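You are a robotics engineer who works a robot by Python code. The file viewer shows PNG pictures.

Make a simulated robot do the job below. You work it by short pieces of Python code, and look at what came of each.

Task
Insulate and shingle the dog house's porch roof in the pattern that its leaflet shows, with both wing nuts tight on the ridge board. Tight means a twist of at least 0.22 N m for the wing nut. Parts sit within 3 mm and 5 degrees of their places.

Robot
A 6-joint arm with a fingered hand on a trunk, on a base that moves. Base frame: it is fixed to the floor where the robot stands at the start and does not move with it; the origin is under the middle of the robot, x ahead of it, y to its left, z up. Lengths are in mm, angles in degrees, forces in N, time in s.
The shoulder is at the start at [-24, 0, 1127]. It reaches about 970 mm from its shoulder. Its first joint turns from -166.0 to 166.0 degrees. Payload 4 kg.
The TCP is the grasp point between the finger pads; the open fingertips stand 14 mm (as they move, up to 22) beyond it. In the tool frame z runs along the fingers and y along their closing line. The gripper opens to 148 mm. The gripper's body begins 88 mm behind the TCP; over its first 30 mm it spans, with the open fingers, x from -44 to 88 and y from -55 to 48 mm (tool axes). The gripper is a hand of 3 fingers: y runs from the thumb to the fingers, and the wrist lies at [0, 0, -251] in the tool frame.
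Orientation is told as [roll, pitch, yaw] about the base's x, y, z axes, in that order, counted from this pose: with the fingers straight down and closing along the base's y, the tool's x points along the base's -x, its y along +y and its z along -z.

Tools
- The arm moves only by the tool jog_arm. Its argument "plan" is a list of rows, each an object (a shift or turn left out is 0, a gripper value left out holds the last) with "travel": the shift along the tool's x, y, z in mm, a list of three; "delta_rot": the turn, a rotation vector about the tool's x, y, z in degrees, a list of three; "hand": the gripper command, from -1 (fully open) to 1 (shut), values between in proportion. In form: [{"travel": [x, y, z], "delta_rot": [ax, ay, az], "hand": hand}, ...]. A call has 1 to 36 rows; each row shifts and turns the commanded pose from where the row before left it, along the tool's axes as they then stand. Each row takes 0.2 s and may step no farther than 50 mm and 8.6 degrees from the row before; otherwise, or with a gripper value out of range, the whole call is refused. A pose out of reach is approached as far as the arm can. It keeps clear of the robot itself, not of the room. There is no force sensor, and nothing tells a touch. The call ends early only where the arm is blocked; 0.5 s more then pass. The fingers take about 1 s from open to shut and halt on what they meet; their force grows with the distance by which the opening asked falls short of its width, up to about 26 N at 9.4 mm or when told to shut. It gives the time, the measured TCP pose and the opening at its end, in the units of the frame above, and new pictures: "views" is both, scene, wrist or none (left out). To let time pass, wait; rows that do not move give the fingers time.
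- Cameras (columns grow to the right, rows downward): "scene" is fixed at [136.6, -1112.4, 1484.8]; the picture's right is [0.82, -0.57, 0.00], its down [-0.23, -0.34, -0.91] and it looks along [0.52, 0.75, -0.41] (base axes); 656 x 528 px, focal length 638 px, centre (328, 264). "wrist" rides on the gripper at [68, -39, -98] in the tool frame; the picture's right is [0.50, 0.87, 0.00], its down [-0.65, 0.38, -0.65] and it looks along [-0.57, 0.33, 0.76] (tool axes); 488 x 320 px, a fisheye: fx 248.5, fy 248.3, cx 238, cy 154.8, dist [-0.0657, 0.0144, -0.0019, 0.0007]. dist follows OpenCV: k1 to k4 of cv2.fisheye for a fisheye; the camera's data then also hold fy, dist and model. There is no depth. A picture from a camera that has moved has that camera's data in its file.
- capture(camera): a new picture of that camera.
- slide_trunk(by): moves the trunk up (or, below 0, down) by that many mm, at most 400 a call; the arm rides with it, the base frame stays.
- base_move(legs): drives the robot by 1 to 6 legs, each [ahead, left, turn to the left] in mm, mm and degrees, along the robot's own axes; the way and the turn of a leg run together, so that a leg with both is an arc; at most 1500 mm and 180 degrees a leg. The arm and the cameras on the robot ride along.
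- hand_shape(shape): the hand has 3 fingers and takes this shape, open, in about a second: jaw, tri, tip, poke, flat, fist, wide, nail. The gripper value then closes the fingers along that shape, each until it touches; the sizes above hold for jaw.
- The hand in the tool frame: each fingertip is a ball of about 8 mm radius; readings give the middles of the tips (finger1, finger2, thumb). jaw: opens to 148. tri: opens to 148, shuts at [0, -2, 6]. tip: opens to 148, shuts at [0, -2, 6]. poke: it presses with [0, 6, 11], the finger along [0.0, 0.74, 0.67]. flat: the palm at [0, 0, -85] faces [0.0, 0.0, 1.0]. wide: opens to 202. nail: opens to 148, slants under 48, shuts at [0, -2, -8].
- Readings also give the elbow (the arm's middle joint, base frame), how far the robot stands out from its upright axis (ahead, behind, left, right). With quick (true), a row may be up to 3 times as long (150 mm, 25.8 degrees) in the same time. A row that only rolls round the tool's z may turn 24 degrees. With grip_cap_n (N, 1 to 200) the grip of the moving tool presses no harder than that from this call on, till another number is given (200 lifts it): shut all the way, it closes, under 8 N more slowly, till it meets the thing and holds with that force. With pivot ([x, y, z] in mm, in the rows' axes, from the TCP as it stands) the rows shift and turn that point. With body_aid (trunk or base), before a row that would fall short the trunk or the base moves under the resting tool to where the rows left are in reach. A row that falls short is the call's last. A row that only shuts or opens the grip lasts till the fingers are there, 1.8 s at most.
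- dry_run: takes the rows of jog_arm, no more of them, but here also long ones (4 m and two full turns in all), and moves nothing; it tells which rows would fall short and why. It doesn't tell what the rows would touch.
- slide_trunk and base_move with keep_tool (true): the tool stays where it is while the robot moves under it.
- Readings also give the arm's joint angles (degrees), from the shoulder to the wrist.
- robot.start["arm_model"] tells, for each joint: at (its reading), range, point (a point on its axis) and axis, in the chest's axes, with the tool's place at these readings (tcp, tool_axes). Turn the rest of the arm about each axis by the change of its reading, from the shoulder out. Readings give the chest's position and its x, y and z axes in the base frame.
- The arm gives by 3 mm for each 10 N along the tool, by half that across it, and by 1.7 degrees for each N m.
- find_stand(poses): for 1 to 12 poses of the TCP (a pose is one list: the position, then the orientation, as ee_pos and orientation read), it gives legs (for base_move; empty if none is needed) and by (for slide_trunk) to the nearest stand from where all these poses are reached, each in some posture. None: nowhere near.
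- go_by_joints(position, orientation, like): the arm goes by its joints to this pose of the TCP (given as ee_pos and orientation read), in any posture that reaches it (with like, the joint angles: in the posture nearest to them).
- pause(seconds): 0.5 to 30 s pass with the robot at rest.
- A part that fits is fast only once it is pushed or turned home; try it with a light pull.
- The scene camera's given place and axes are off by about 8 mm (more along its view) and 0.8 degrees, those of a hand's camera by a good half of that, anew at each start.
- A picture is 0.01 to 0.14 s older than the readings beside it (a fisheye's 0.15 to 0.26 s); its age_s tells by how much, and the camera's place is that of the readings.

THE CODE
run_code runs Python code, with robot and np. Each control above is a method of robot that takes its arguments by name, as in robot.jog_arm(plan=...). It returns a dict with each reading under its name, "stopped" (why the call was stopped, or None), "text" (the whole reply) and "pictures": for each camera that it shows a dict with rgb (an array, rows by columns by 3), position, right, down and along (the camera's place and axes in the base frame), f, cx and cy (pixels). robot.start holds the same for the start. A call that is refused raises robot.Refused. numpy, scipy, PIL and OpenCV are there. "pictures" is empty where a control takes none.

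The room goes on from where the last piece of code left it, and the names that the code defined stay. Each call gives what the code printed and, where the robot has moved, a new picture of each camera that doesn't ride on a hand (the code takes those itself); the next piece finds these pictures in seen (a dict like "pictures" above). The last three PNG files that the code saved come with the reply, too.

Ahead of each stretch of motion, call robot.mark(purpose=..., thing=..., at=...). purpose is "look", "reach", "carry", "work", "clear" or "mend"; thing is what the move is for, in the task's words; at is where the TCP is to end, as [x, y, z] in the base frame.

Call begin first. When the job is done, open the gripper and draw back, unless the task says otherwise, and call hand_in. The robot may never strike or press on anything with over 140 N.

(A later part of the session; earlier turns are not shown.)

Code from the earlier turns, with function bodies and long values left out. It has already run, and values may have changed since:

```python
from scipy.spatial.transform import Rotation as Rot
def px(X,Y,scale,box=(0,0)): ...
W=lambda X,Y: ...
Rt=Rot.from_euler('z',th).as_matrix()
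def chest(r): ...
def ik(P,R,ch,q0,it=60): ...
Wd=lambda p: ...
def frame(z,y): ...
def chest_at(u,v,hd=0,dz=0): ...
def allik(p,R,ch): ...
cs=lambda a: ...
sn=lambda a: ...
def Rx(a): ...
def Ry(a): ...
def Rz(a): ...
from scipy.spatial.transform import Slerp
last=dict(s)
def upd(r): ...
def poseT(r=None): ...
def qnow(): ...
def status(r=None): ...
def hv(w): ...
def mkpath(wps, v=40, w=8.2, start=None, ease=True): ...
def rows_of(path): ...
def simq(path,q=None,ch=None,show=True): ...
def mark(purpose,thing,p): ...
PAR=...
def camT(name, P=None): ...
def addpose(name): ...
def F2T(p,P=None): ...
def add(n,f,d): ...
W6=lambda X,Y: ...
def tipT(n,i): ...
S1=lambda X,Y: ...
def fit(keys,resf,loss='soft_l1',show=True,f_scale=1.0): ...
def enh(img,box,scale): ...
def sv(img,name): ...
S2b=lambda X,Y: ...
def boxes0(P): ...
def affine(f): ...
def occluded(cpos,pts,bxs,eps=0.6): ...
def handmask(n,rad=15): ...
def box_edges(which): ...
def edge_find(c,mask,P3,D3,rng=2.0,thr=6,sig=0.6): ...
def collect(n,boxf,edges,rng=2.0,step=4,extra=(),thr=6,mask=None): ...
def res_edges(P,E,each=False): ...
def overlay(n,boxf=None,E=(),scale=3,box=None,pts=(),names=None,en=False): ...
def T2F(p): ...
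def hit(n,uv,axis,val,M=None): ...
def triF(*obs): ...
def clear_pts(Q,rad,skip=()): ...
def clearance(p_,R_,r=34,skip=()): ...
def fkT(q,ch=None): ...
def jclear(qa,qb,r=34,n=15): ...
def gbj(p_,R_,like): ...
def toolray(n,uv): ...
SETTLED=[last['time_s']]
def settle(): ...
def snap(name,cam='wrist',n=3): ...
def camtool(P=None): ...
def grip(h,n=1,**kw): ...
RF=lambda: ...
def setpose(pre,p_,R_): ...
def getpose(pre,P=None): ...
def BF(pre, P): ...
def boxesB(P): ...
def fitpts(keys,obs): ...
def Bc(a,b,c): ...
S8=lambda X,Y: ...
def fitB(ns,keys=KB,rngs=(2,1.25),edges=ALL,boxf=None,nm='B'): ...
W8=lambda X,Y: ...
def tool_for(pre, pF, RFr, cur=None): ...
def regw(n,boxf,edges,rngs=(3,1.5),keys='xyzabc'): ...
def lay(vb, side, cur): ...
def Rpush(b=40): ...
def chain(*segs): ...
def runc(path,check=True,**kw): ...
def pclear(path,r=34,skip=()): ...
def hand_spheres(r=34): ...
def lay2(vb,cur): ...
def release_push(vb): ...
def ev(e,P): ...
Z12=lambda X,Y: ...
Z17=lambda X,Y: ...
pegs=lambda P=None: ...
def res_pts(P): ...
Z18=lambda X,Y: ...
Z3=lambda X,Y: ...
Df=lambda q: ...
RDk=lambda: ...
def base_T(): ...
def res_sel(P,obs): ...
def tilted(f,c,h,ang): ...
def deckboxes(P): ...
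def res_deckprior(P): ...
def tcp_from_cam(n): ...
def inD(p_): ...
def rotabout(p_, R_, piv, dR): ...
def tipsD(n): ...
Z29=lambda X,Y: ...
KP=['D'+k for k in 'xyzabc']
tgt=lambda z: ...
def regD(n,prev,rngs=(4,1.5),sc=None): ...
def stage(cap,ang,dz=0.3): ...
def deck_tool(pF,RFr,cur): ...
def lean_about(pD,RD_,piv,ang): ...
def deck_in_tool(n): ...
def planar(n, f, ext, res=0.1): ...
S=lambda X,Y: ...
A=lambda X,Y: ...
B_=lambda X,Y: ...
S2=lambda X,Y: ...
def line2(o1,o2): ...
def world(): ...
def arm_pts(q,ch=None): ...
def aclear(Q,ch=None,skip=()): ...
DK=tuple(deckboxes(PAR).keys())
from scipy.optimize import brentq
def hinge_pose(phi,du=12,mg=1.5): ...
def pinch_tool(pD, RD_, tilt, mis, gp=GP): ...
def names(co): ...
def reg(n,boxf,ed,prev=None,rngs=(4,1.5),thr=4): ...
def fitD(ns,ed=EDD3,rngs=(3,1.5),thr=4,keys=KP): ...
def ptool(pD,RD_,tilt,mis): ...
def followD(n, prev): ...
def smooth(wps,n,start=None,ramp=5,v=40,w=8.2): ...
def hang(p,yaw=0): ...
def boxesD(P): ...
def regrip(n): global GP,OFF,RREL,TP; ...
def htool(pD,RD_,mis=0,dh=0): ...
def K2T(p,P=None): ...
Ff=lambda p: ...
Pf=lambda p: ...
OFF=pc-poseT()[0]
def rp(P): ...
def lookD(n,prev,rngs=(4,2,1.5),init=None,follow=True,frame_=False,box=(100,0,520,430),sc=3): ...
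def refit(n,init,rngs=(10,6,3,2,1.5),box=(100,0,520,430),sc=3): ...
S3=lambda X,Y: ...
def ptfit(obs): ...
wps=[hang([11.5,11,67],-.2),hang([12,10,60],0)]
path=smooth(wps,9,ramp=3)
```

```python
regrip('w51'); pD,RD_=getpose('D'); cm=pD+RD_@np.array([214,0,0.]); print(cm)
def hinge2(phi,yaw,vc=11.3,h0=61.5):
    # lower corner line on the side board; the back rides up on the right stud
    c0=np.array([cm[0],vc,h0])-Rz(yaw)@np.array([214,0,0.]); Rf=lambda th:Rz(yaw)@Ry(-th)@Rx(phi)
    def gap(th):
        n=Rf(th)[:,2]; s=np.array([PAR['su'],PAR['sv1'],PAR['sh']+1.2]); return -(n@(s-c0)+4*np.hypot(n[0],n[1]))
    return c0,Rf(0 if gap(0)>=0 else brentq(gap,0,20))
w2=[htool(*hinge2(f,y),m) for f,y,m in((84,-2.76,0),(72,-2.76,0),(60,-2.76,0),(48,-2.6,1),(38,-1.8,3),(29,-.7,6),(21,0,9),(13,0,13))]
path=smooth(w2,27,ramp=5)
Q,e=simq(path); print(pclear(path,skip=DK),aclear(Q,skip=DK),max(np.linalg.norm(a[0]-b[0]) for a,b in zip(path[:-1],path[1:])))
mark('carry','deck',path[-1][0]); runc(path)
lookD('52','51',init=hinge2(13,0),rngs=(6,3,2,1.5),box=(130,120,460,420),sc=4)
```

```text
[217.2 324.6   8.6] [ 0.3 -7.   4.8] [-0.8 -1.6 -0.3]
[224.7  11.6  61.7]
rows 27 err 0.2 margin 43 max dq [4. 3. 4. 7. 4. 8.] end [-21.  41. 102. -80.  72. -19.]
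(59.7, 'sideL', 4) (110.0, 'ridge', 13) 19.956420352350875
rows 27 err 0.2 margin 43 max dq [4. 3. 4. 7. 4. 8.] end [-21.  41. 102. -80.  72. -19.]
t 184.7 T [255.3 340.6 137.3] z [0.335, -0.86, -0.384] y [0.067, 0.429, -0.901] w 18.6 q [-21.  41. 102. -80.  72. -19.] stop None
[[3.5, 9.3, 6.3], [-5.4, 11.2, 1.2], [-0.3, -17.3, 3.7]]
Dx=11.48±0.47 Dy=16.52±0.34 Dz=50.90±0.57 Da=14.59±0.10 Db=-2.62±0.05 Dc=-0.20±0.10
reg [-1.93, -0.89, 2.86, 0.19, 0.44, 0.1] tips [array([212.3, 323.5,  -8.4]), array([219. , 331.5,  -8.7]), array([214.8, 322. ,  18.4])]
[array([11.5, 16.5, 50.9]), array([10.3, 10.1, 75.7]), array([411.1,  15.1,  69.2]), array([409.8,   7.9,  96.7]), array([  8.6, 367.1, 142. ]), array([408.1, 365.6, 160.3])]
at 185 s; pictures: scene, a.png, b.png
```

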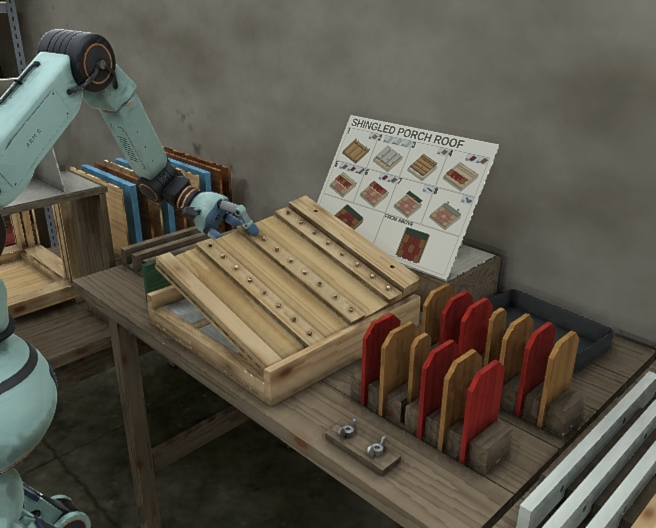

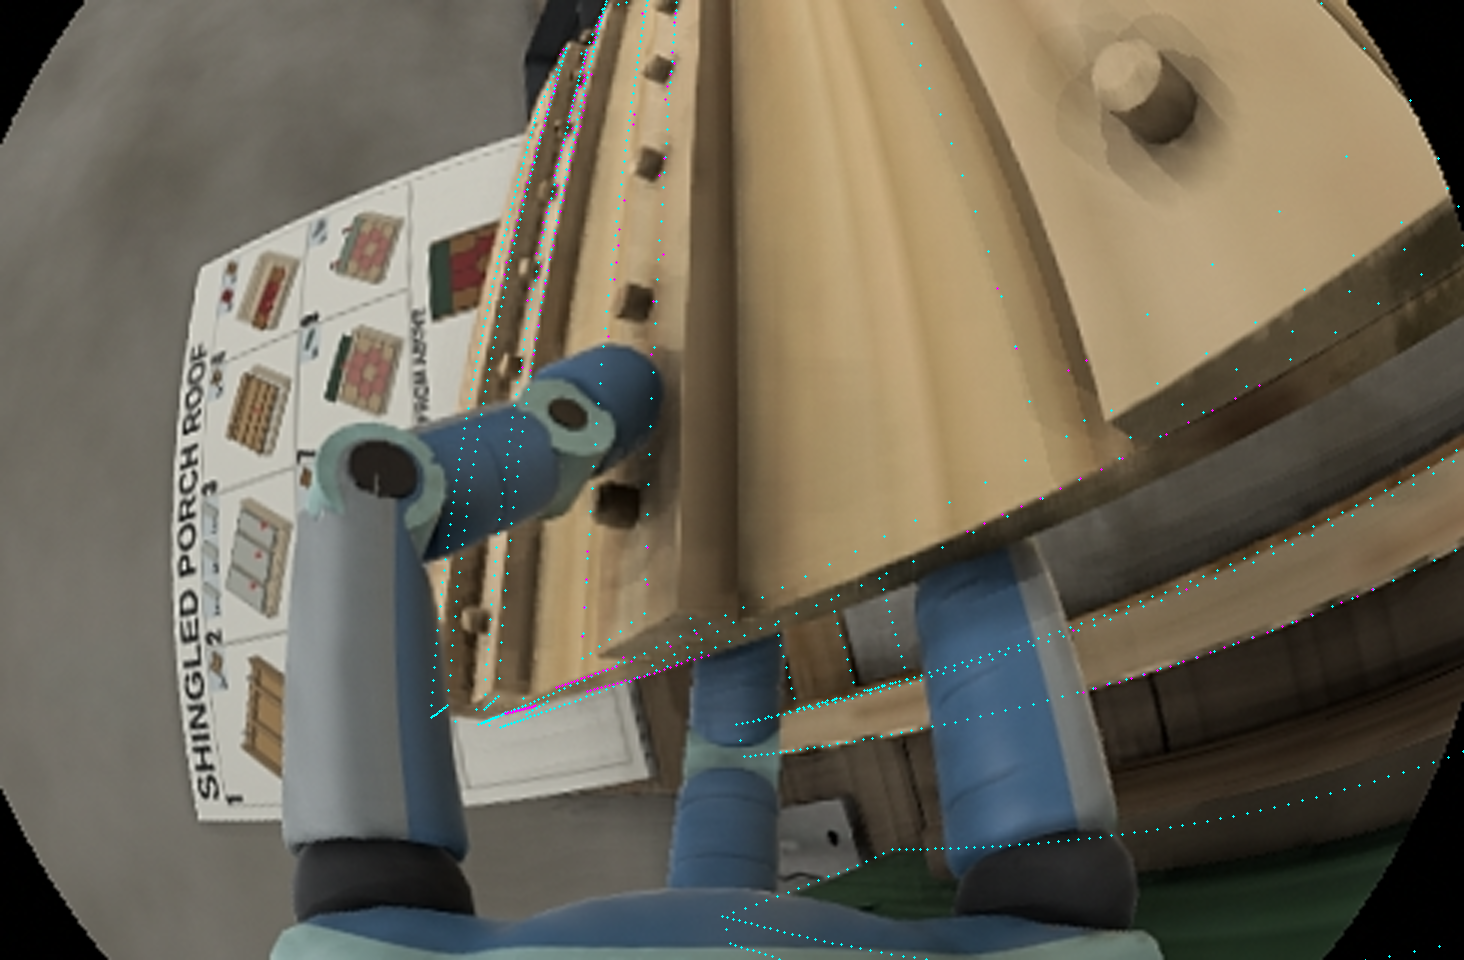

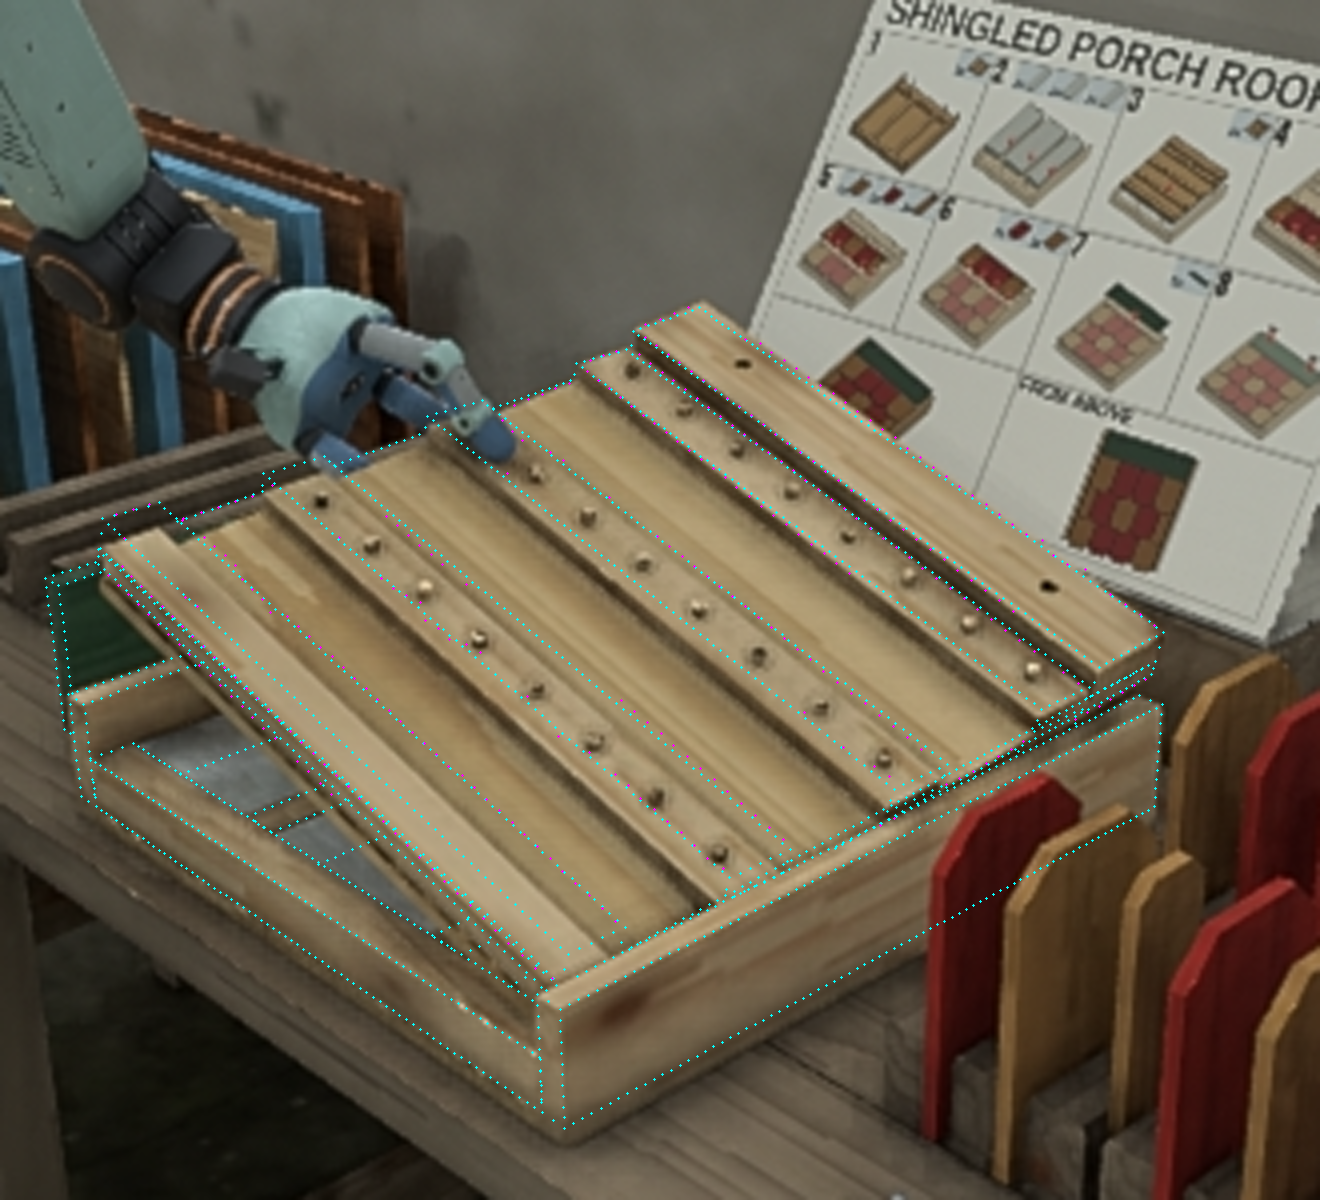

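```python
S4=lambda X,Y:px(X,Y,4,(130,120))
for x in 'xyzabc': PAR['w52_'+x]=0.
ptfit([('s52',(0,362.2,0),S4(100,586)),('s52',(2.7,362.2,26.9),S4(105,552)),('s52',(34.7,362.2,24.5),S4(160,526)),('s52',(400.5,362.2,28.5),S4(703,301)),('s52',(377.6,301.4,28.5),S4(743,363)),('s52',(377.6,60.8,28.5),S4(1048,586)),('s52',(348.6,0,28.5),S4(1100,670)),
 ('w52',(134.7,362.2,16.8),W(1112,422)),('w52',(134.7,362.2,8.9),W(1133,452)),('w52',(202,362.2,19.7),W(680,612)),('w52',(240,362.2,16.8),W(598,655))])
refit('52',getpose('D'),rngs=(3,2,1.5),box=(130,120,460,420),sc=4)
```

```text
Dx=12.45±1.43 Dy=23.48±0.72 Dz=28.93±1.92 Da=14.90±0.24 Db=-6.15±0.23 Dc=-1.58±0.21
Dx=10.13±0.40 Dy=24.94±0.20 Dz=31.12±0.51 Da=14.92±0.08 Db=-5.88±0.04 Dc=-1.84±0.06
reg [1.31, 0.15, 0.26, -0.17, 0.1, -0.15] tips [array([213.7, 323.4,  -4.8]), array([220.3, 331.5,  -5.5]), array([217.7, 322.2,  21.9])]
[array([10.1, 24.9, 31.1]), array([ 7.4, 18.4, 55.8]), array([407.8,  12.2,  72.1]), array([404.8,   4.9,  99.5]), array([ 11.8, 375.1, 123.9]), array([409.5, 362.3, 164.8])]
at 185 s; pictures: a.png, b.png
```

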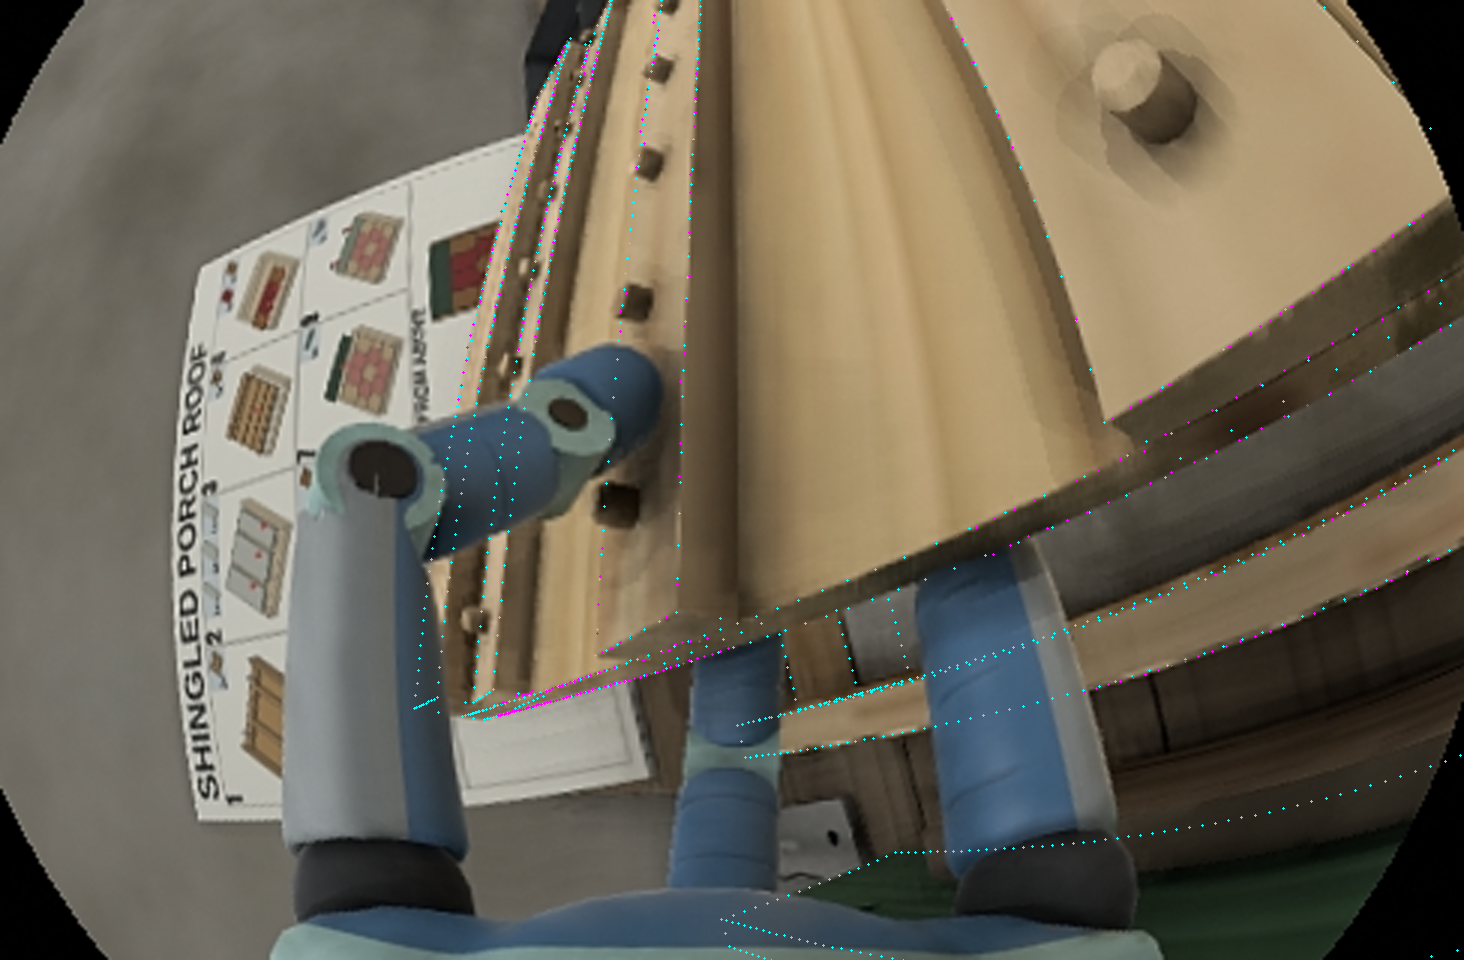

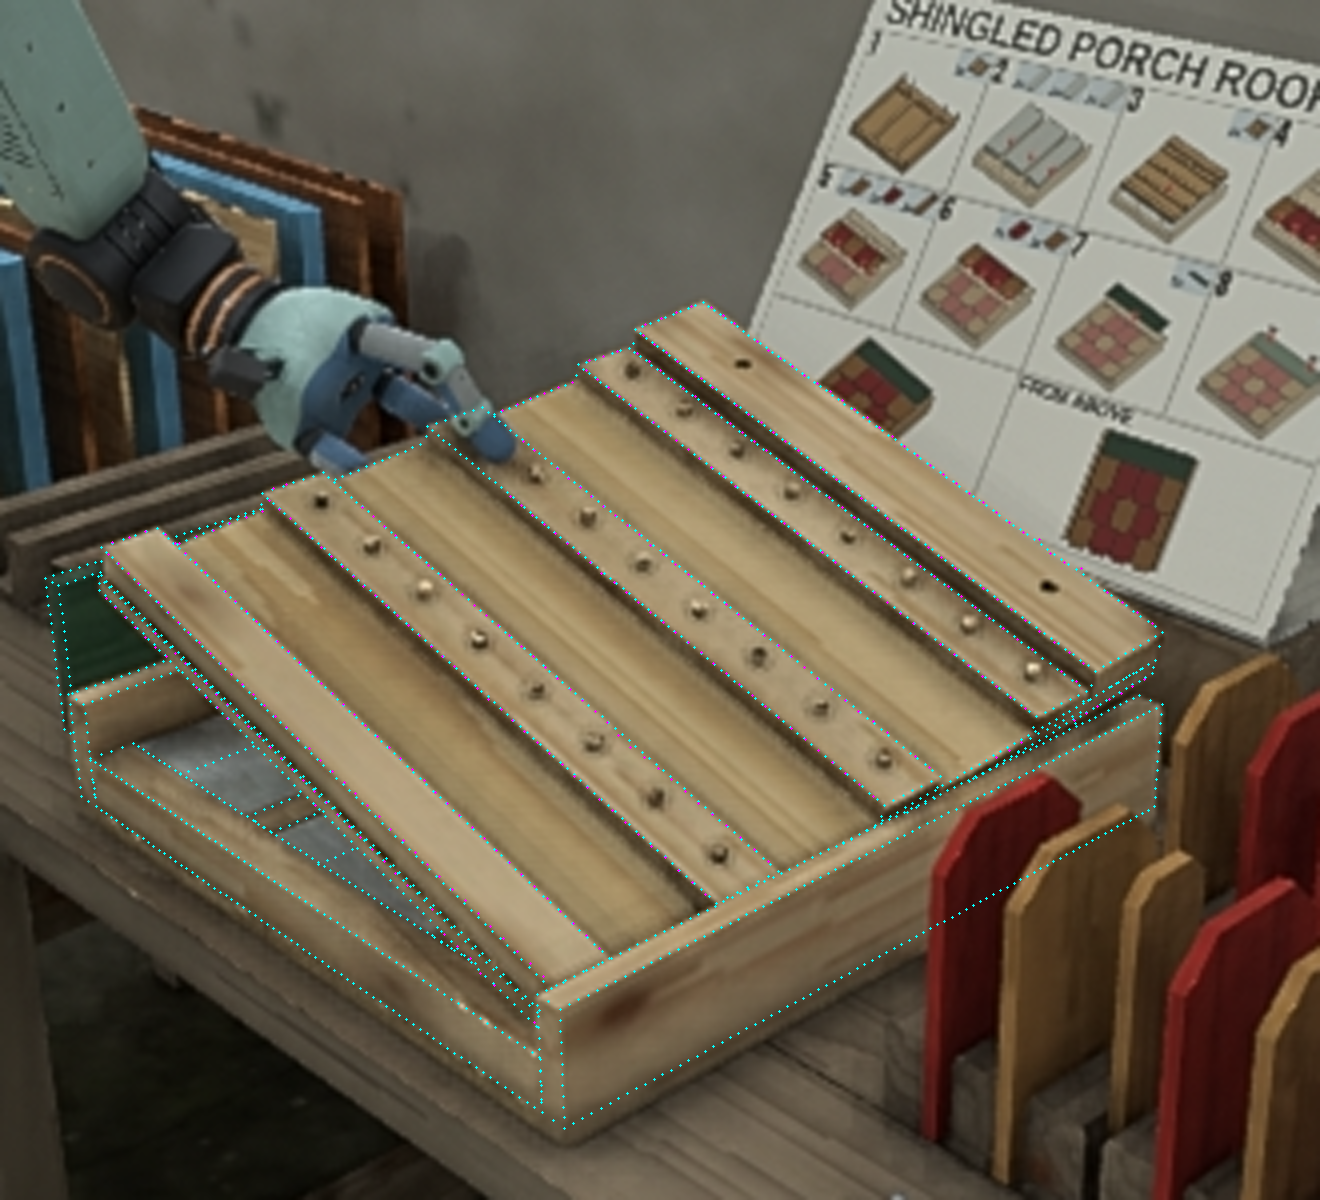

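```python
regrip('w52')
def pose3(phi,c0=(11,18,31.),yaw=-0.6):
    c0=np.array(c0,float); Rf=lambda th:Rz(yaw)@Ry(-th)@Rx(phi)
    def gap(th):
        n=Rf(th)[:,2]; s=np.array([PAR['su'],PAR['sv1'],PAR['sh']+2.5]); return -(n@(s-c0)+4*np.hypot(n[0],n[1]))
    return c0,Rf(brentq(gap,0,20))
print(np.degrees(Rot.from_matrix(frame([0,-1,0],[0,0,-1]).T@RREL).as_rotvec()),RREL.round(2))
print(Rot.from_matrix(pose3(14.9,(10.1,24.9,31.1),-1.84)[1]).as_euler('xyz',degrees=True))
def link2d(r,s):
    rm=np.interp(r,[8,34,82],[50,57,65]); zm=np.interp(r,[8,34,82],[-41,-43,-47]); rd=np.interp(r,[8,34,82],[24,45,77]); zd=np.interp(r,[8,34,82],[-11,-14,-16])
    S_=[0,6-zd,6-zm]; return np.array([0,np.interp(s,S_,[r/2,rd/2,rm/2])-np.interp(s,S_,[8,9,10]),6-s])
def edge_tool(phi,r,mis,s,tilt):
    pD,RD_=pose3(phi); R_=RF()@RD_@Rx(mis)@frame([sn(tilt),-cs(tilt),0],[0,0,-1])
    return F2T(pD+RD_@np.array([209,362.2,0]))-R_@link2d(r,s),R_
def edge_clear(p_,R_,r,phi):
    keep=getpose('D'); setpose('D',*pose3(phi)); S_=hand_spheres(r); Q=p_+S_[:,:3]@R_.T; W_=world(); oth=[k for k in W_ if k not in DK]
    th=np.arange(28,42); fi=np.arange(0,28)
    o=(clear_pts(Q[fi],S_[fi,3],oth)[0],clear_pts(Q[th],S_[th,3],oth)[0],clear_pts(Q,S_[:,3],DK)[:2]); setpose('D',*keep); return o
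pe,Re=htool(*pose3(6.5),6); print('grip end',T2F(pe+OFF),Re[:,2],edge_clear(pe+OFF,Re,20,6.5))
for a in[(6.5,23,21,42,20),(6.2,38,27,38,14),(5.8,50,33,32,8),(5.5,52,38,24,4),(5.2,52,42,15,2),(5,52,44,6,2),(4.5,52,44,0,2)]:
    p_,R_=edge_tool(*a); print(a,T2F(p_),R_[:,2],edge_clear(p_,R_,a[1],a[0]),[q.round() for q in[ik(Wd(p_),Rt@R_,chest(last),qnow())[0]]])
```

```text
[217.3 324.8   8.4] [-0.6 -3.5  3.7] [-0.4 -0.  -1.1]
[-11.  -19.8  -0.8] [[-0.9 -0.1  0.3]
 [-0.3  0.2 -0.9]
 [-0.  -1.  -0.2]]
[14.9 -5.7 -1.8]
grip end [222.6 342.  100.8] [ 0.4 -0.9 -0.3] (-4.1, -3.0, (10.4, 'ridge'))
(6.5, 23, 21, 42, 20) [229.1 338.5  97.4] [ 0.4 -0.8 -0.4] (-3.6, -4.4, (10.0, 'sideL')) [array([-21.,  46., 102., -84.,  70.,  -9.])]
(6.2, 38, 27, 38, 14) [224.8 340.4  94.6] [ 0.3 -0.8 -0.5] (-1.4, 6.0, (9.0, 'sideL')) [array([-20.,  44.,  99., -76.,  67., -15.])]
(5.8, 50, 33, 32, 8) [220.8 344.1  93.2] [ 0.2 -0.8 -0.6] (0.3, 13.9, (7.4, 'sideL')) [array([-19.,  43.,  97., -66.,  64., -22.])]
(5.5, 52, 38, 24, 4) [218.3 349.9  94.2] [ 0.1 -0.7 -0.7] (-0.1, 14.5, (6.3, 'sideL')) [array([-18.,  41.,  95., -59.,  62., -28.])]
(5.2, 52, 42, 15, 2) [217.1 356.5  96.9] [ 0.1 -0.7 -0.7] (0.1, 15.6, (5.6, 'sideL')) [array([-17.,  40.,  94., -55.,  61., -32.])]
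(5, 52, 44, 6, 2) [216.2 362.8 101.4] [ 0.1 -0.7 -0.7] (-0.0, 19.3, (5.8, 'sideL')) [array([-17.,  39.,  95., -53.,  60., -33.])]
(4.5, 52, 44, 0, 2) [215.8 367.5 102.8] [ 0.1 -0.7 -0.7] (0.2, 23.1, (5.9, 'sideL')) [array([-18.,  39.,  94., -53.,  61., -33.])]
at 185 s; pictures: none, as the robot has not moved
```

```python
w2=[htool(*pose3(12,(10.5,21.5,31),-1.25),1.5),htool(*pose3(9,(11,18.3,31),-.65),4),htool(*pose3(6.5,(11,17.3,31),-.5),6)]
path=smooth(w2,8,ramp=3); mark('carry','deck',path[-1][0]); runc(path)
lookD('53','52',init=pose3(6.5),rngs=(5,3,2,1.5),box=(130,120,460,420),sc=4)
```

```text
rows 8 err 0.1 margin 41 max dq [0. 1. 0. 1. 0. 1.] end [-22.  47. 101. -83.  74. -13.]
t 187.3 T [253.7 349.6  96. ] z [0.361, -0.874, -0.324] y [0.095, 0.38, -0.92] w 19.4 q [-22.  48. 101. -84.  75. -12.] stop None
[[4.0, 9.5, 5.5], [-5.4, 11.2, 1.2], [0.3, -18.5, 4.1]]
Dx=9.55±0.30 Dy=20.64±0.17 Dz=30.27±0.39 Da=6.95±0.06 Db=-7.28±0.04 Dc=-0.91±0.04
reg [0.27, -0.1, -0.4, 0.1, 0.15, -0.02] tips [array([212.9, 326.1,  -5.5]), array([220.2, 333.7,  -5.4]), array([217. , 321.2,  22.1])]
[array([ 9.5, 20.6, 30.3]), array([ 6.3, 17.6, 55.6]), array([406.3,  14.4,  81. ]), array([402.6,  11. , 109.1]), array([  9.7, 380.2,  73.7]), array([406.4, 374. , 124.5])]
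at 188 s; pictures: scene, a.png, b.png
```

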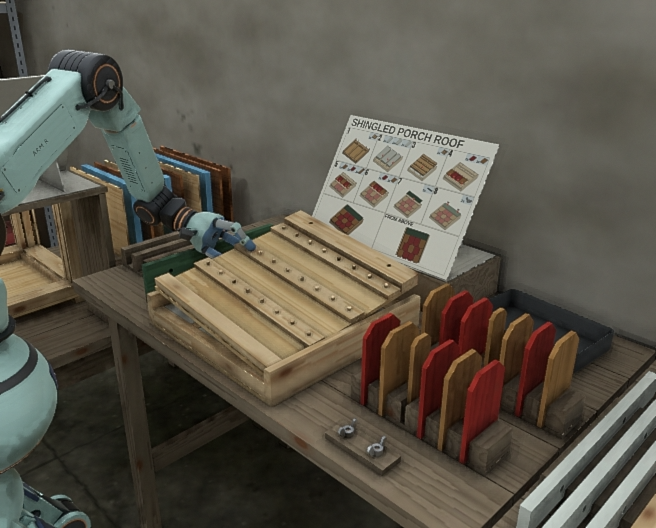

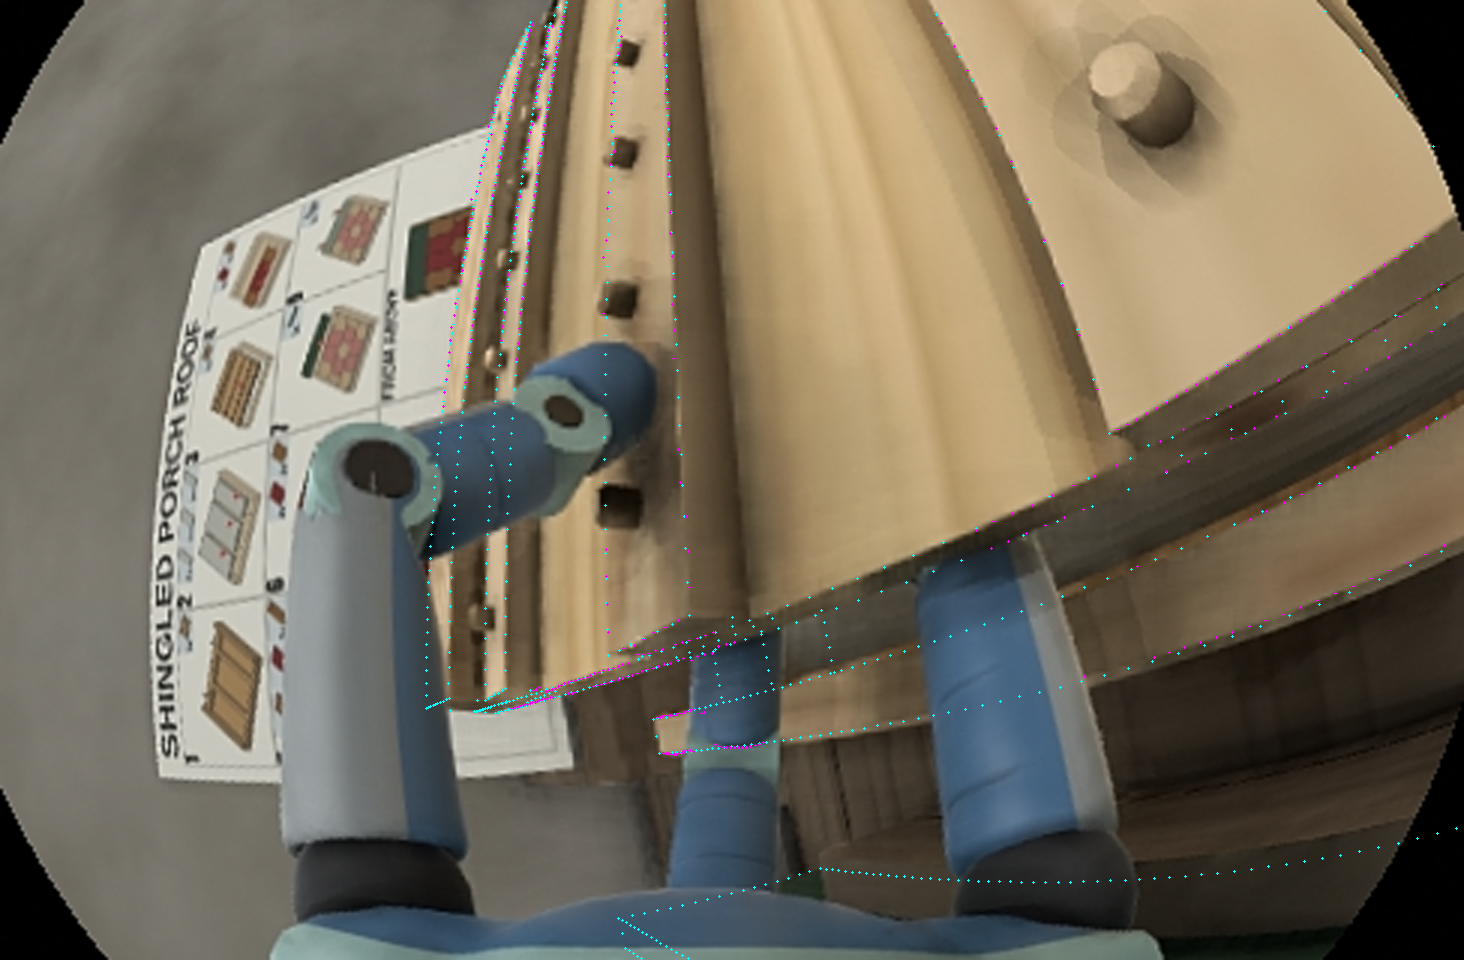

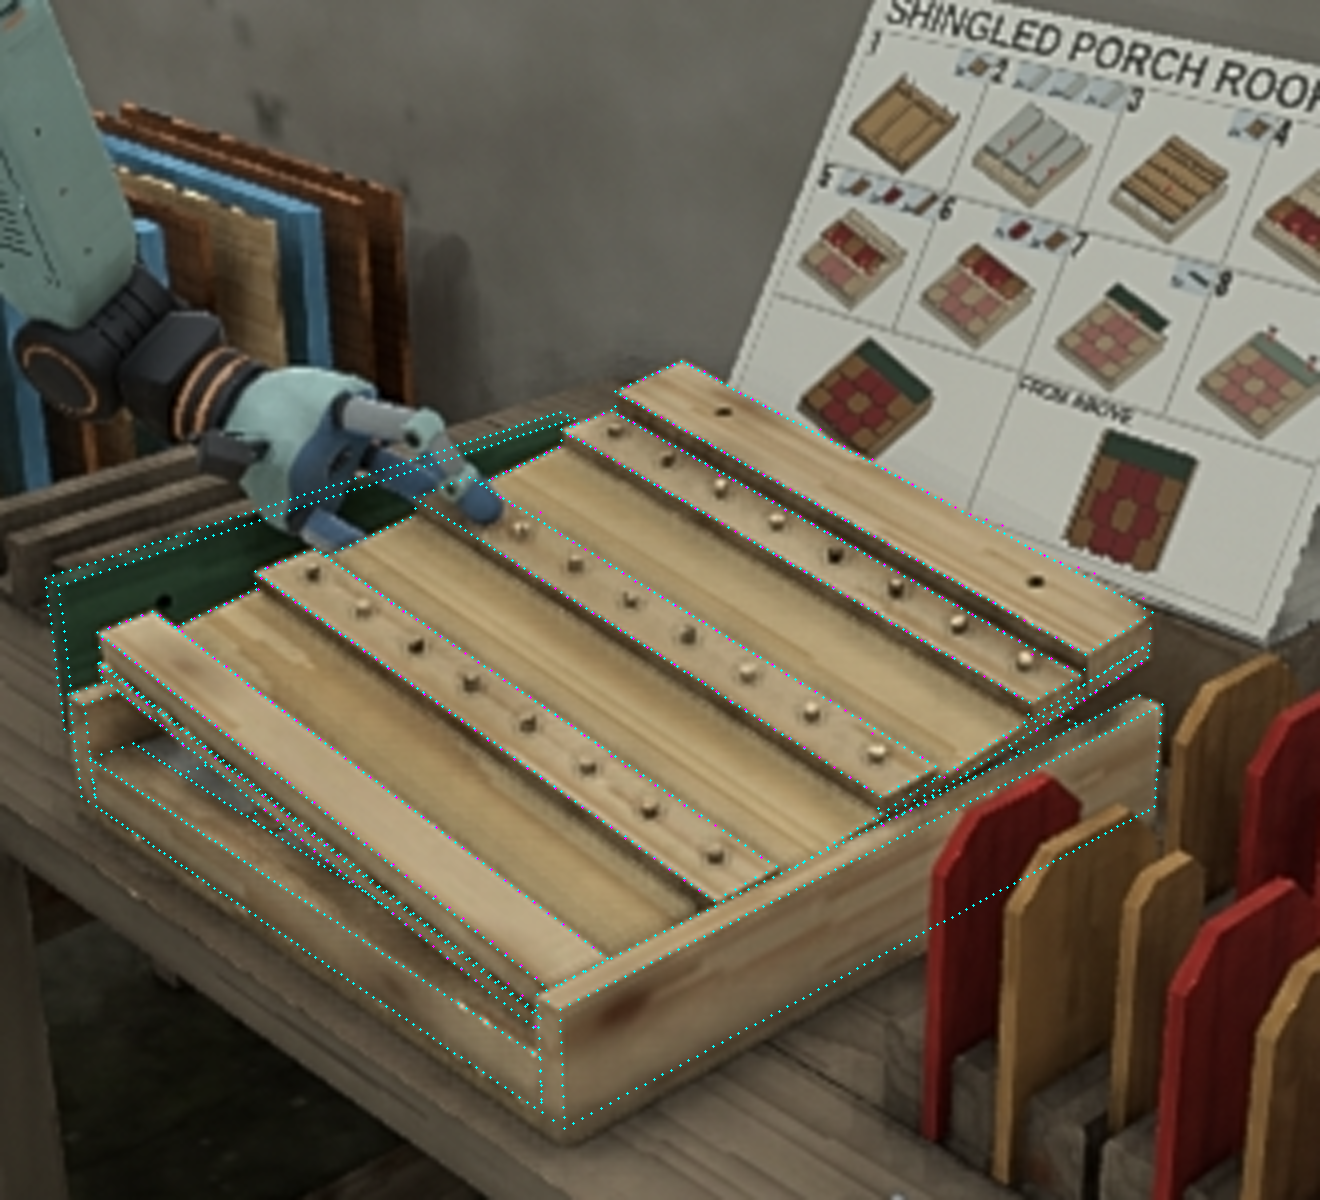

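```python
regrip('w53')
def pose3(phi,c0=(9.7,18.6,30.3),yaw=-0.65):
    c0=np.array(c0,float); Rf=lambda th:Rz(yaw)@Ry(-th)@Rx(phi)
    def gap(th):
        n=Rf(th)[:,2]; s=np.array([PAR['su'],PAR['sv1'],PAR['sh']+2.5]); return -(n@(s-c0)+4*np.hypot(n[0],n[1]))
    return c0,Rf(brentq(gap,0,20))
pe,Re=htool(*pose3(5.8),3); print('grip end',T2F(pe+OFF),edge_clear(pe+OFF,Re,20,5.8))
pa,Ra=poseT(); hs=Slerp([0,1],Rot.from_matrix([Ra,Re]))
path=[(pa,Ra,1.)]+[(pa+(pe-pa)*t,hs(t).as_matrix(),1.) for t in(.3,.7,1)]
K=[(5.8,23,21,42,20),(5.6,36,27,38,15),(5.3,47,33,32,9),(5.1,49,38,24,5),(4.9,49,42,15,3),(4.7,49,44,6,3),(4.2,49,44,0,3)]
K=[K[0]]+[tuple(np.array(a)*(1-t)+np.array(b)*t) for a,b in zip(K[:-1],K[1:]) for t in(.5,1)]
for a in K:
    p_,R_=edge_tool(*a); print(np.round(a,1),T2F(p_),edge_clear(p_,R_,a[1],a[0])); path.append((p_-OFF,R_,hv(2*(a[1]-8))))
p_,R_,h=path[-1]
for d in([0,4,-1.5],[0,8,-3],[0,12,-3.5],[0,17,-2]):
    path.append((p_+RF()@np.array(d),R_,h)); print(clearance(path[-1][0]+OFF,R_,49,DK))
p_=path[-1][0]
for s in(10,35,65,80): path.append((p_-R_[:,2]*s*.6+[0,0,s*.7],R_,h))
Q,e=simq(path)
```

```text
[216.8 325.5   8.3] [-0.2 -4.1  3.7] [-1.3  0.7  0.1]
grip end [221.7 344.   96.6] (-4.7, -3.8, (7.2, 'ridge'))
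[ 5.8 23.  21.  42.  20. ] [228.3 339.4  93.6] (-3.6, -4.4, (6.0, 'sideL'))
[ 5.7 29.5 24.  40.  17.5] [226.4 340.5  92.2] (-2.8, -0.2, (4.2, 'sideL'))
[ 5.6 36.  27.  38.  15. ] [224.6 341.5  91.1] (-1.6, 4.0, (4.6, 'sideL'))
[ 5.4 41.5 30.  35.  12. ] [222.4 343.5  90.2] (-0.5, 7.4, (5.0, 'sideL'))
[ 5.3 47.  33.  32.   9. ] [220.5 345.3  89.8] (0.3, 10.9, (4.6, 'sideL'))
[ 5.2 48.  35.5 28.   7. ] [219.1 348.3  90.3] (-0.2, 11.1, (4.2, 'sideL'))
[ 5.1 49.  38.  24.   5. ] [217.9 351.2  91.1] (-0.1, 11.5, (3.7, 'sideL'))
[ 5.  49.  40.  19.5  4. ] [217.1 354.6  92.6] (-0.4, 12.0, (4.0, 'sideL'))
[ 4.9 49.  42.  15.   3. ] [216.4 357.9  94.1] (-0.1, 12.6, (4.1, 'sideL'))
[ 4.8 49.  43.  10.5  3. ] [215.9 361.2  96.3] (0.1, 14.3, (3.9, 'sideL'))
[ 4.7 49.  44.   6.   3. ] [215.4 364.4  98.5] (0.0, 16.1, (3.8, 'sideL'))
[ 4.4 49.  44.   3.   3. ] [215.2 366.8  99.1] (-0.3, 18.0, (3.5, 'sideL'))
[ 4.2 49.  44.   0.   3. ] [214.9 369.2  99.8] (0.3, 19.9, (3.6, 'sideL'))
(2.1, 'sideL', 12)
(0.6, 'sideL', 12)
(0.1, 'sideL', 12)
(1.6, 'sideL', 12)
rows 24 err 0.2 margin 40 max dq [1. 3. 1. 5. 3. 4.] end [-24.  32.  91. -48.  70. -37.]
at 188 s; pictures: none, as the robot has not moved
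```

```python
path=[(pa,Ra,1.)]+[(pa+(pe-pa)*t,hs(t).as_matrix(),1.) for t in(.3,.7,1)]
K=[(5.8,23,20,38,20,-6),(5.6,36,27,36,15,-3),(5.3,47,33,31,9,0),(5.1,49,38,24,5,2),(4.9,49,42,15,3,3),(4.7,49,44,6,3,3),(4.3,49,44,0,3,3)]
K=[K[0]]+[tuple(np.array(a)*(1-t)+np.array(b)*t) for a,b in zip(K[:-1],K[1:]) for t in(.5,1)]
for a in K:
    p_,R_=edge_tool(*a[:5]); path.append((p_-OFF+[a[5],0,0],R_,hv(2*(a[1]-8))))
p_,R_,h=path[-1]; p_=p_+[0,0,0]
for d in([0,4,-1],[0,8,-2],[0,12,-2.5],[0,17,-1]): path.append((p_+RF()@np.array(d),R_,h))
p_=path[-1][0]; i0=len(path)-1
for s in(10,35,60,72): path.append((p_-R_[:,2]*s*.5+[0,0,s*.8],R_,h))
mark('clear','deck',path[-1][0]); runc(path)
lookD('54','53',init=pose3(0),rngs=(5,3,2,1.5),frame_=True,box=(130,120,460,420),sc=4)
```

```text
rows 24 err 0.2 margin 40 max dq [1. 3. 2. 5. 3. 4.] end [-23.  33.  91. -49.  69. -38.]
t 193.5 T [246.4 412.7 176.5] z [0.121, -0.642, -0.757] y [0.091, 0.767, -0.635] w 81.5 q [-22.  32.  91. -47.  68. -40.] stop None
[[42.1, 24.3, 6.6], [-41.9, 24.1, 5.6], [0.3, -49.1, 5.8]]
Dx=10.64±0.43 Dy=19.09±0.22 Dz=28.77±0.43 Da=0.17±0.05 Db=-8.62±0.05 Dc=-0.41±0.06 ox=23.39±0.24 oy=9.08±0.20 yaw=-0.94±0.04
reg [1.2, -0.61, -0.16, 0.12, 0.02, 0.1] tips [array([180.2, 401.6,  99.8]), array([264.1, 404.8, 100.8]), array([223.7, 347.1, 147.5])]
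[array([10.6, 19.1, 28.8]), array([ 6.8, 19. , 54.2]), array([406.1,  16.2,  88.7]), array([401.8,  16.2, 116.9]), array([ 13.1, 381.3,  29.8]), array([408.6, 378.4,  89.8])]
at 194 s; pictures: scene, a.png, b.png
```

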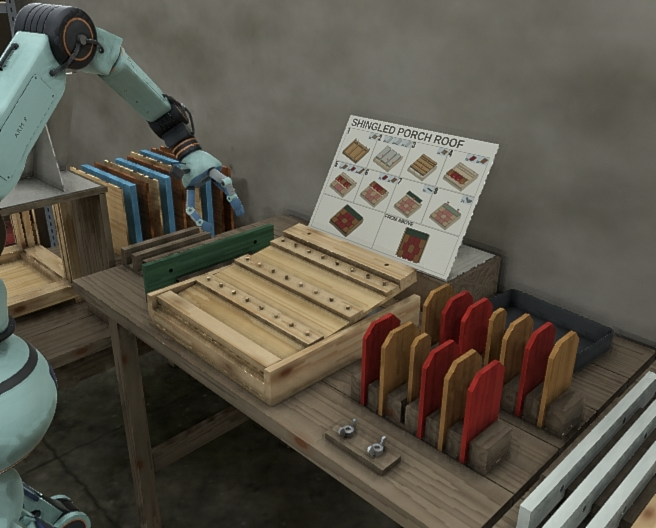

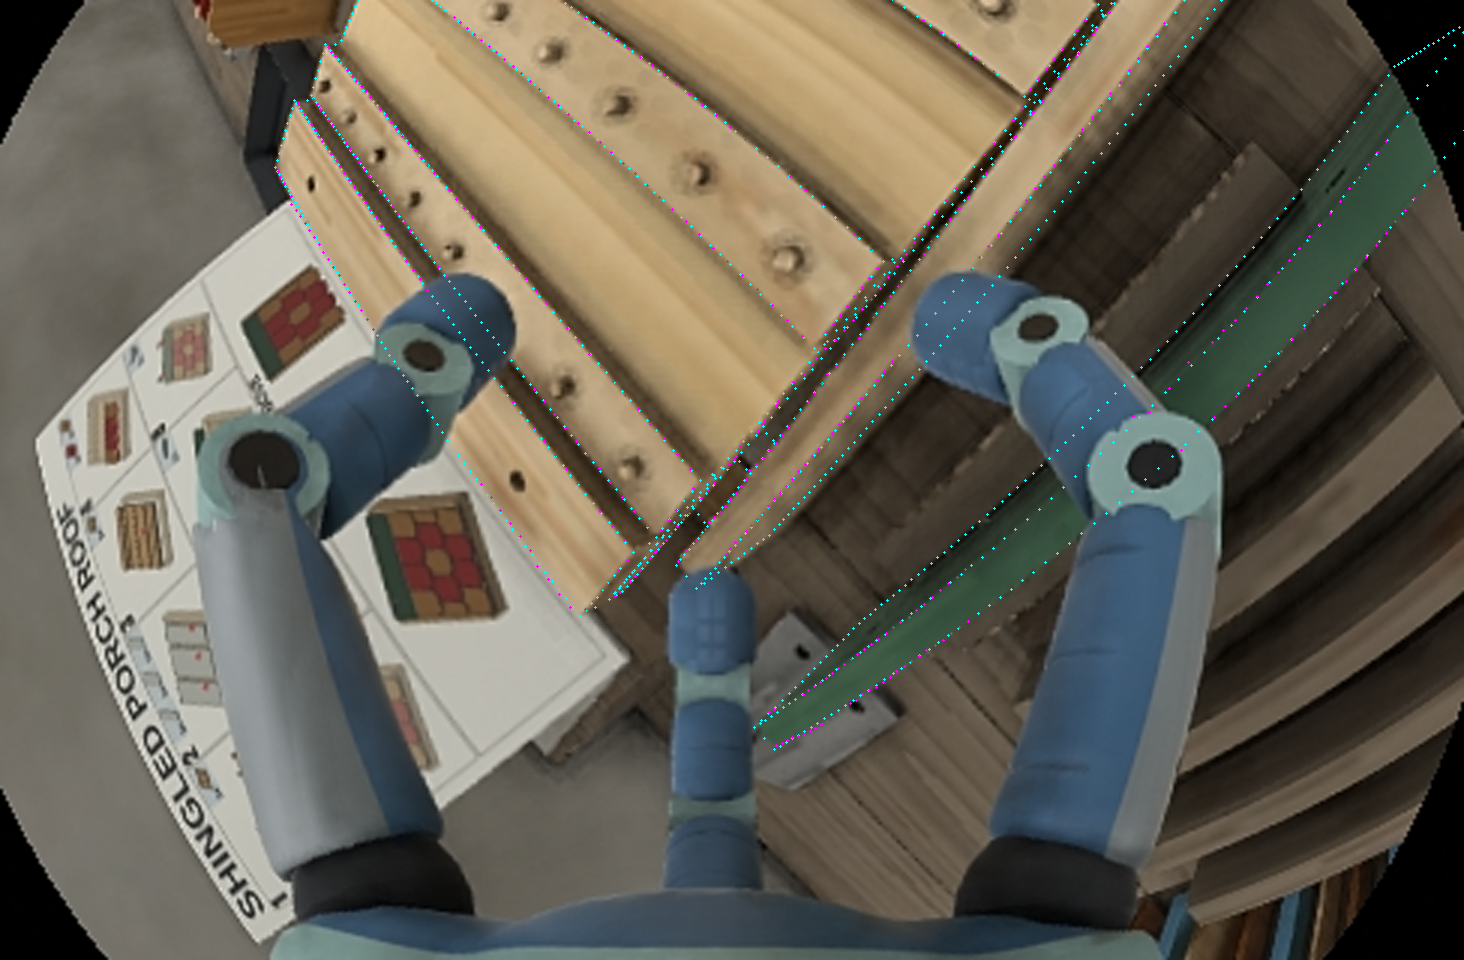

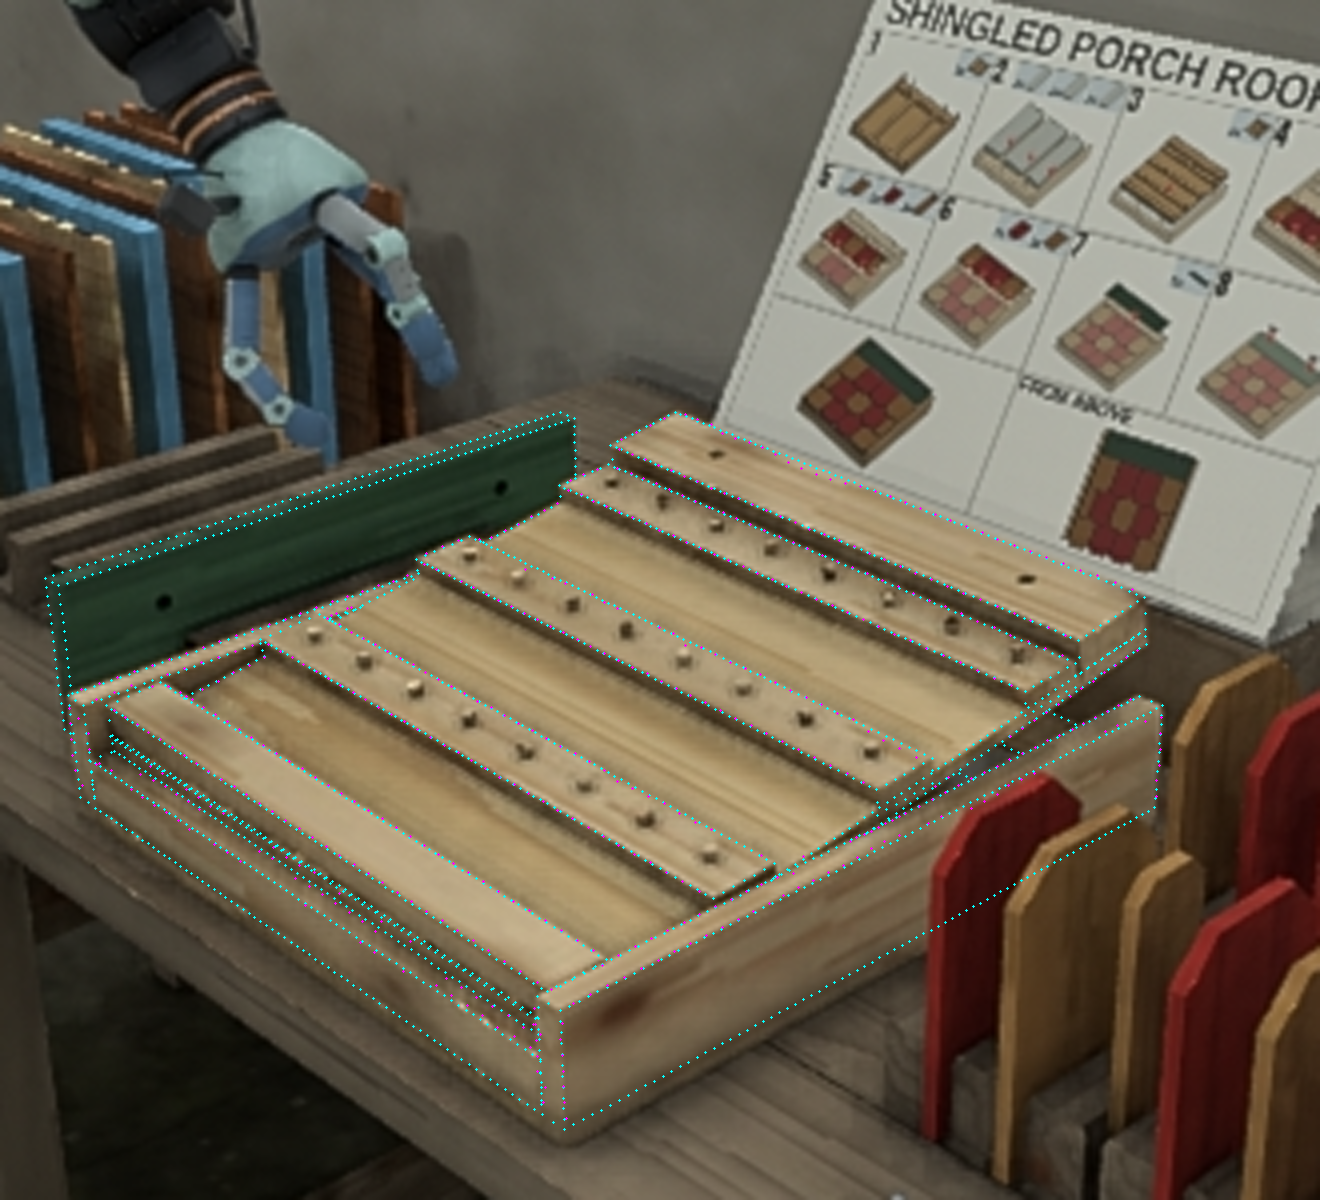

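```python
holes=lambda z=0:[T2F(Df([PAR['hu'],PAR['DW']/2+s*PAR['hv'],z])) for s in(-1,1)]
print(holes())
rr=(52+16)/1.5
def kb_tool(rel=4.5,zt=25.3):
    # thumb on the ridge batten's front face, fingers on its back face, a little lower
    R_=RDk()@Ry(rel)@frame([0,0,-1],[1,0,0]); return Df([PAR['k0']-8,181.1,zt])-R_@np.array([0,-rr,6]),R_
pk,Rk=kb_tool(); print(pk,Rk[:,2],[inD(pk+Rk@t) for t in([rr*.866,rr/2,6],[0,-rr,6])])
ch=chest_at(-277,200); print([q.round() for q in allik(pk,Rk,ch)],[q.round() for q in allik(pk+[-3,0,-57],RF()@frame([0,0,-1],[1,0,0]),ch)],clearance(pk,Rk,55,DK))
pa,Ra=poseT(); pa2=pa+[4,-170,0]
path=mkpath([(pk-Rk[:,2]*75+[-25,0,0],Rk),(pk-Rk[:,2]*45,Rk)],start=(pa2,Ra)); Q,e=simq(path,ch=ch); print(pclear(path))
```

```text
[array([384.4,  77.2,  85.5]), array([386. , 317.8,  86.2])]
[416.2 200.  108. ] [ 0.1  0.  -1. ] [array([408.4, 220.4,  20. ]), array([340.6, 181.1,  25.3])]
[array([ 0., 57., 42.,  0., 69.,  1.])] [array([ 0., 66., 34.,  0., 73.,  1.])] (10.3, 'leaf', 45)
rows 14 err 0.2 margin 39 max dq [2. 5. 8. 4. 1. 5.] end [ 0. 54. 41.  0. 74.  1.]
(16.6, 'leaf', 4)
at 194 s; pictures: none, as the robot has not moved
```

```python
mark('reach','deck',pk)
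r=upd(robot.base_move(legs=[[3,-170,0]])); status(r); print(base_T(),r['stands out'],r['stopped'])
path=mkpath([(pk-Rk[:,2]*75+[-25,0,0],Rk,hv(92)),(pk-Rk[:,2]*42,Rk,hv(92))]); print(pclear(path)); runc(path)
lookD('55','54',follow=False,rngs=(4,2,1.5),frame_=True,box=(130,120,460,420),sc=4)
```

```text
t 196.5 T [247.9 237.6 174.9] z [0.123, -0.642, -0.757] y [0.089, 0.767, -0.635] w 81.5 q [-22.  32.  91. -47.  68. -40.] stop None
(array([-276. ,  197.7]), -0.1999999999999993) [594.0, 277.0, 357.0, 260.0] None
(15.9, 'leaf', 8)
rows 14 err 0.2 margin 36 max dq [2. 5. 8. 4. 1. 5.] end [-0. 55. 38.  0. 75.  1.]
t 199.6 T [414.5 200.2 152. ] z [0.071, -0.004, -0.997] y [0.997, -0.028, 0.071] w 90.7 q [-0. 55. 38. -0. 75.  2.] stop None
[[46.0, 27.3, 6.2], [-46.4, 27.3, 5.6], [0.2, -53.2, 6.2]]
Dx=-0.11±0.91 Dy=11.30±0.92 Dz=39.09±0.89 Da=-0.11±0.06 Db=-7.89±0.06 Dc=-0.62±0.09 ox=23.99±0.27 oy=9.90±0.23 yaw=-0.96±0.05
reg [-7.13, 11.31, 4.86, -0.14, 0.77, -0.16] tips [array([416.8, 247. ,  63.1]), array([416.8, 154.6,  63.9]), array([336.6, 201.2,  69.4])]
[array([-0.1, 11.3, 39.1]), array([-3.6, 11.4, 64.5]), array([396.1,   7. ,  94. ]), array([392.2,   7.1, 122.3]), array([  3.9, 373.5,  38.4]), array([400.1, 369.2,  93.4])]
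at 200 s; pictures: scene, a.png, b.png
```

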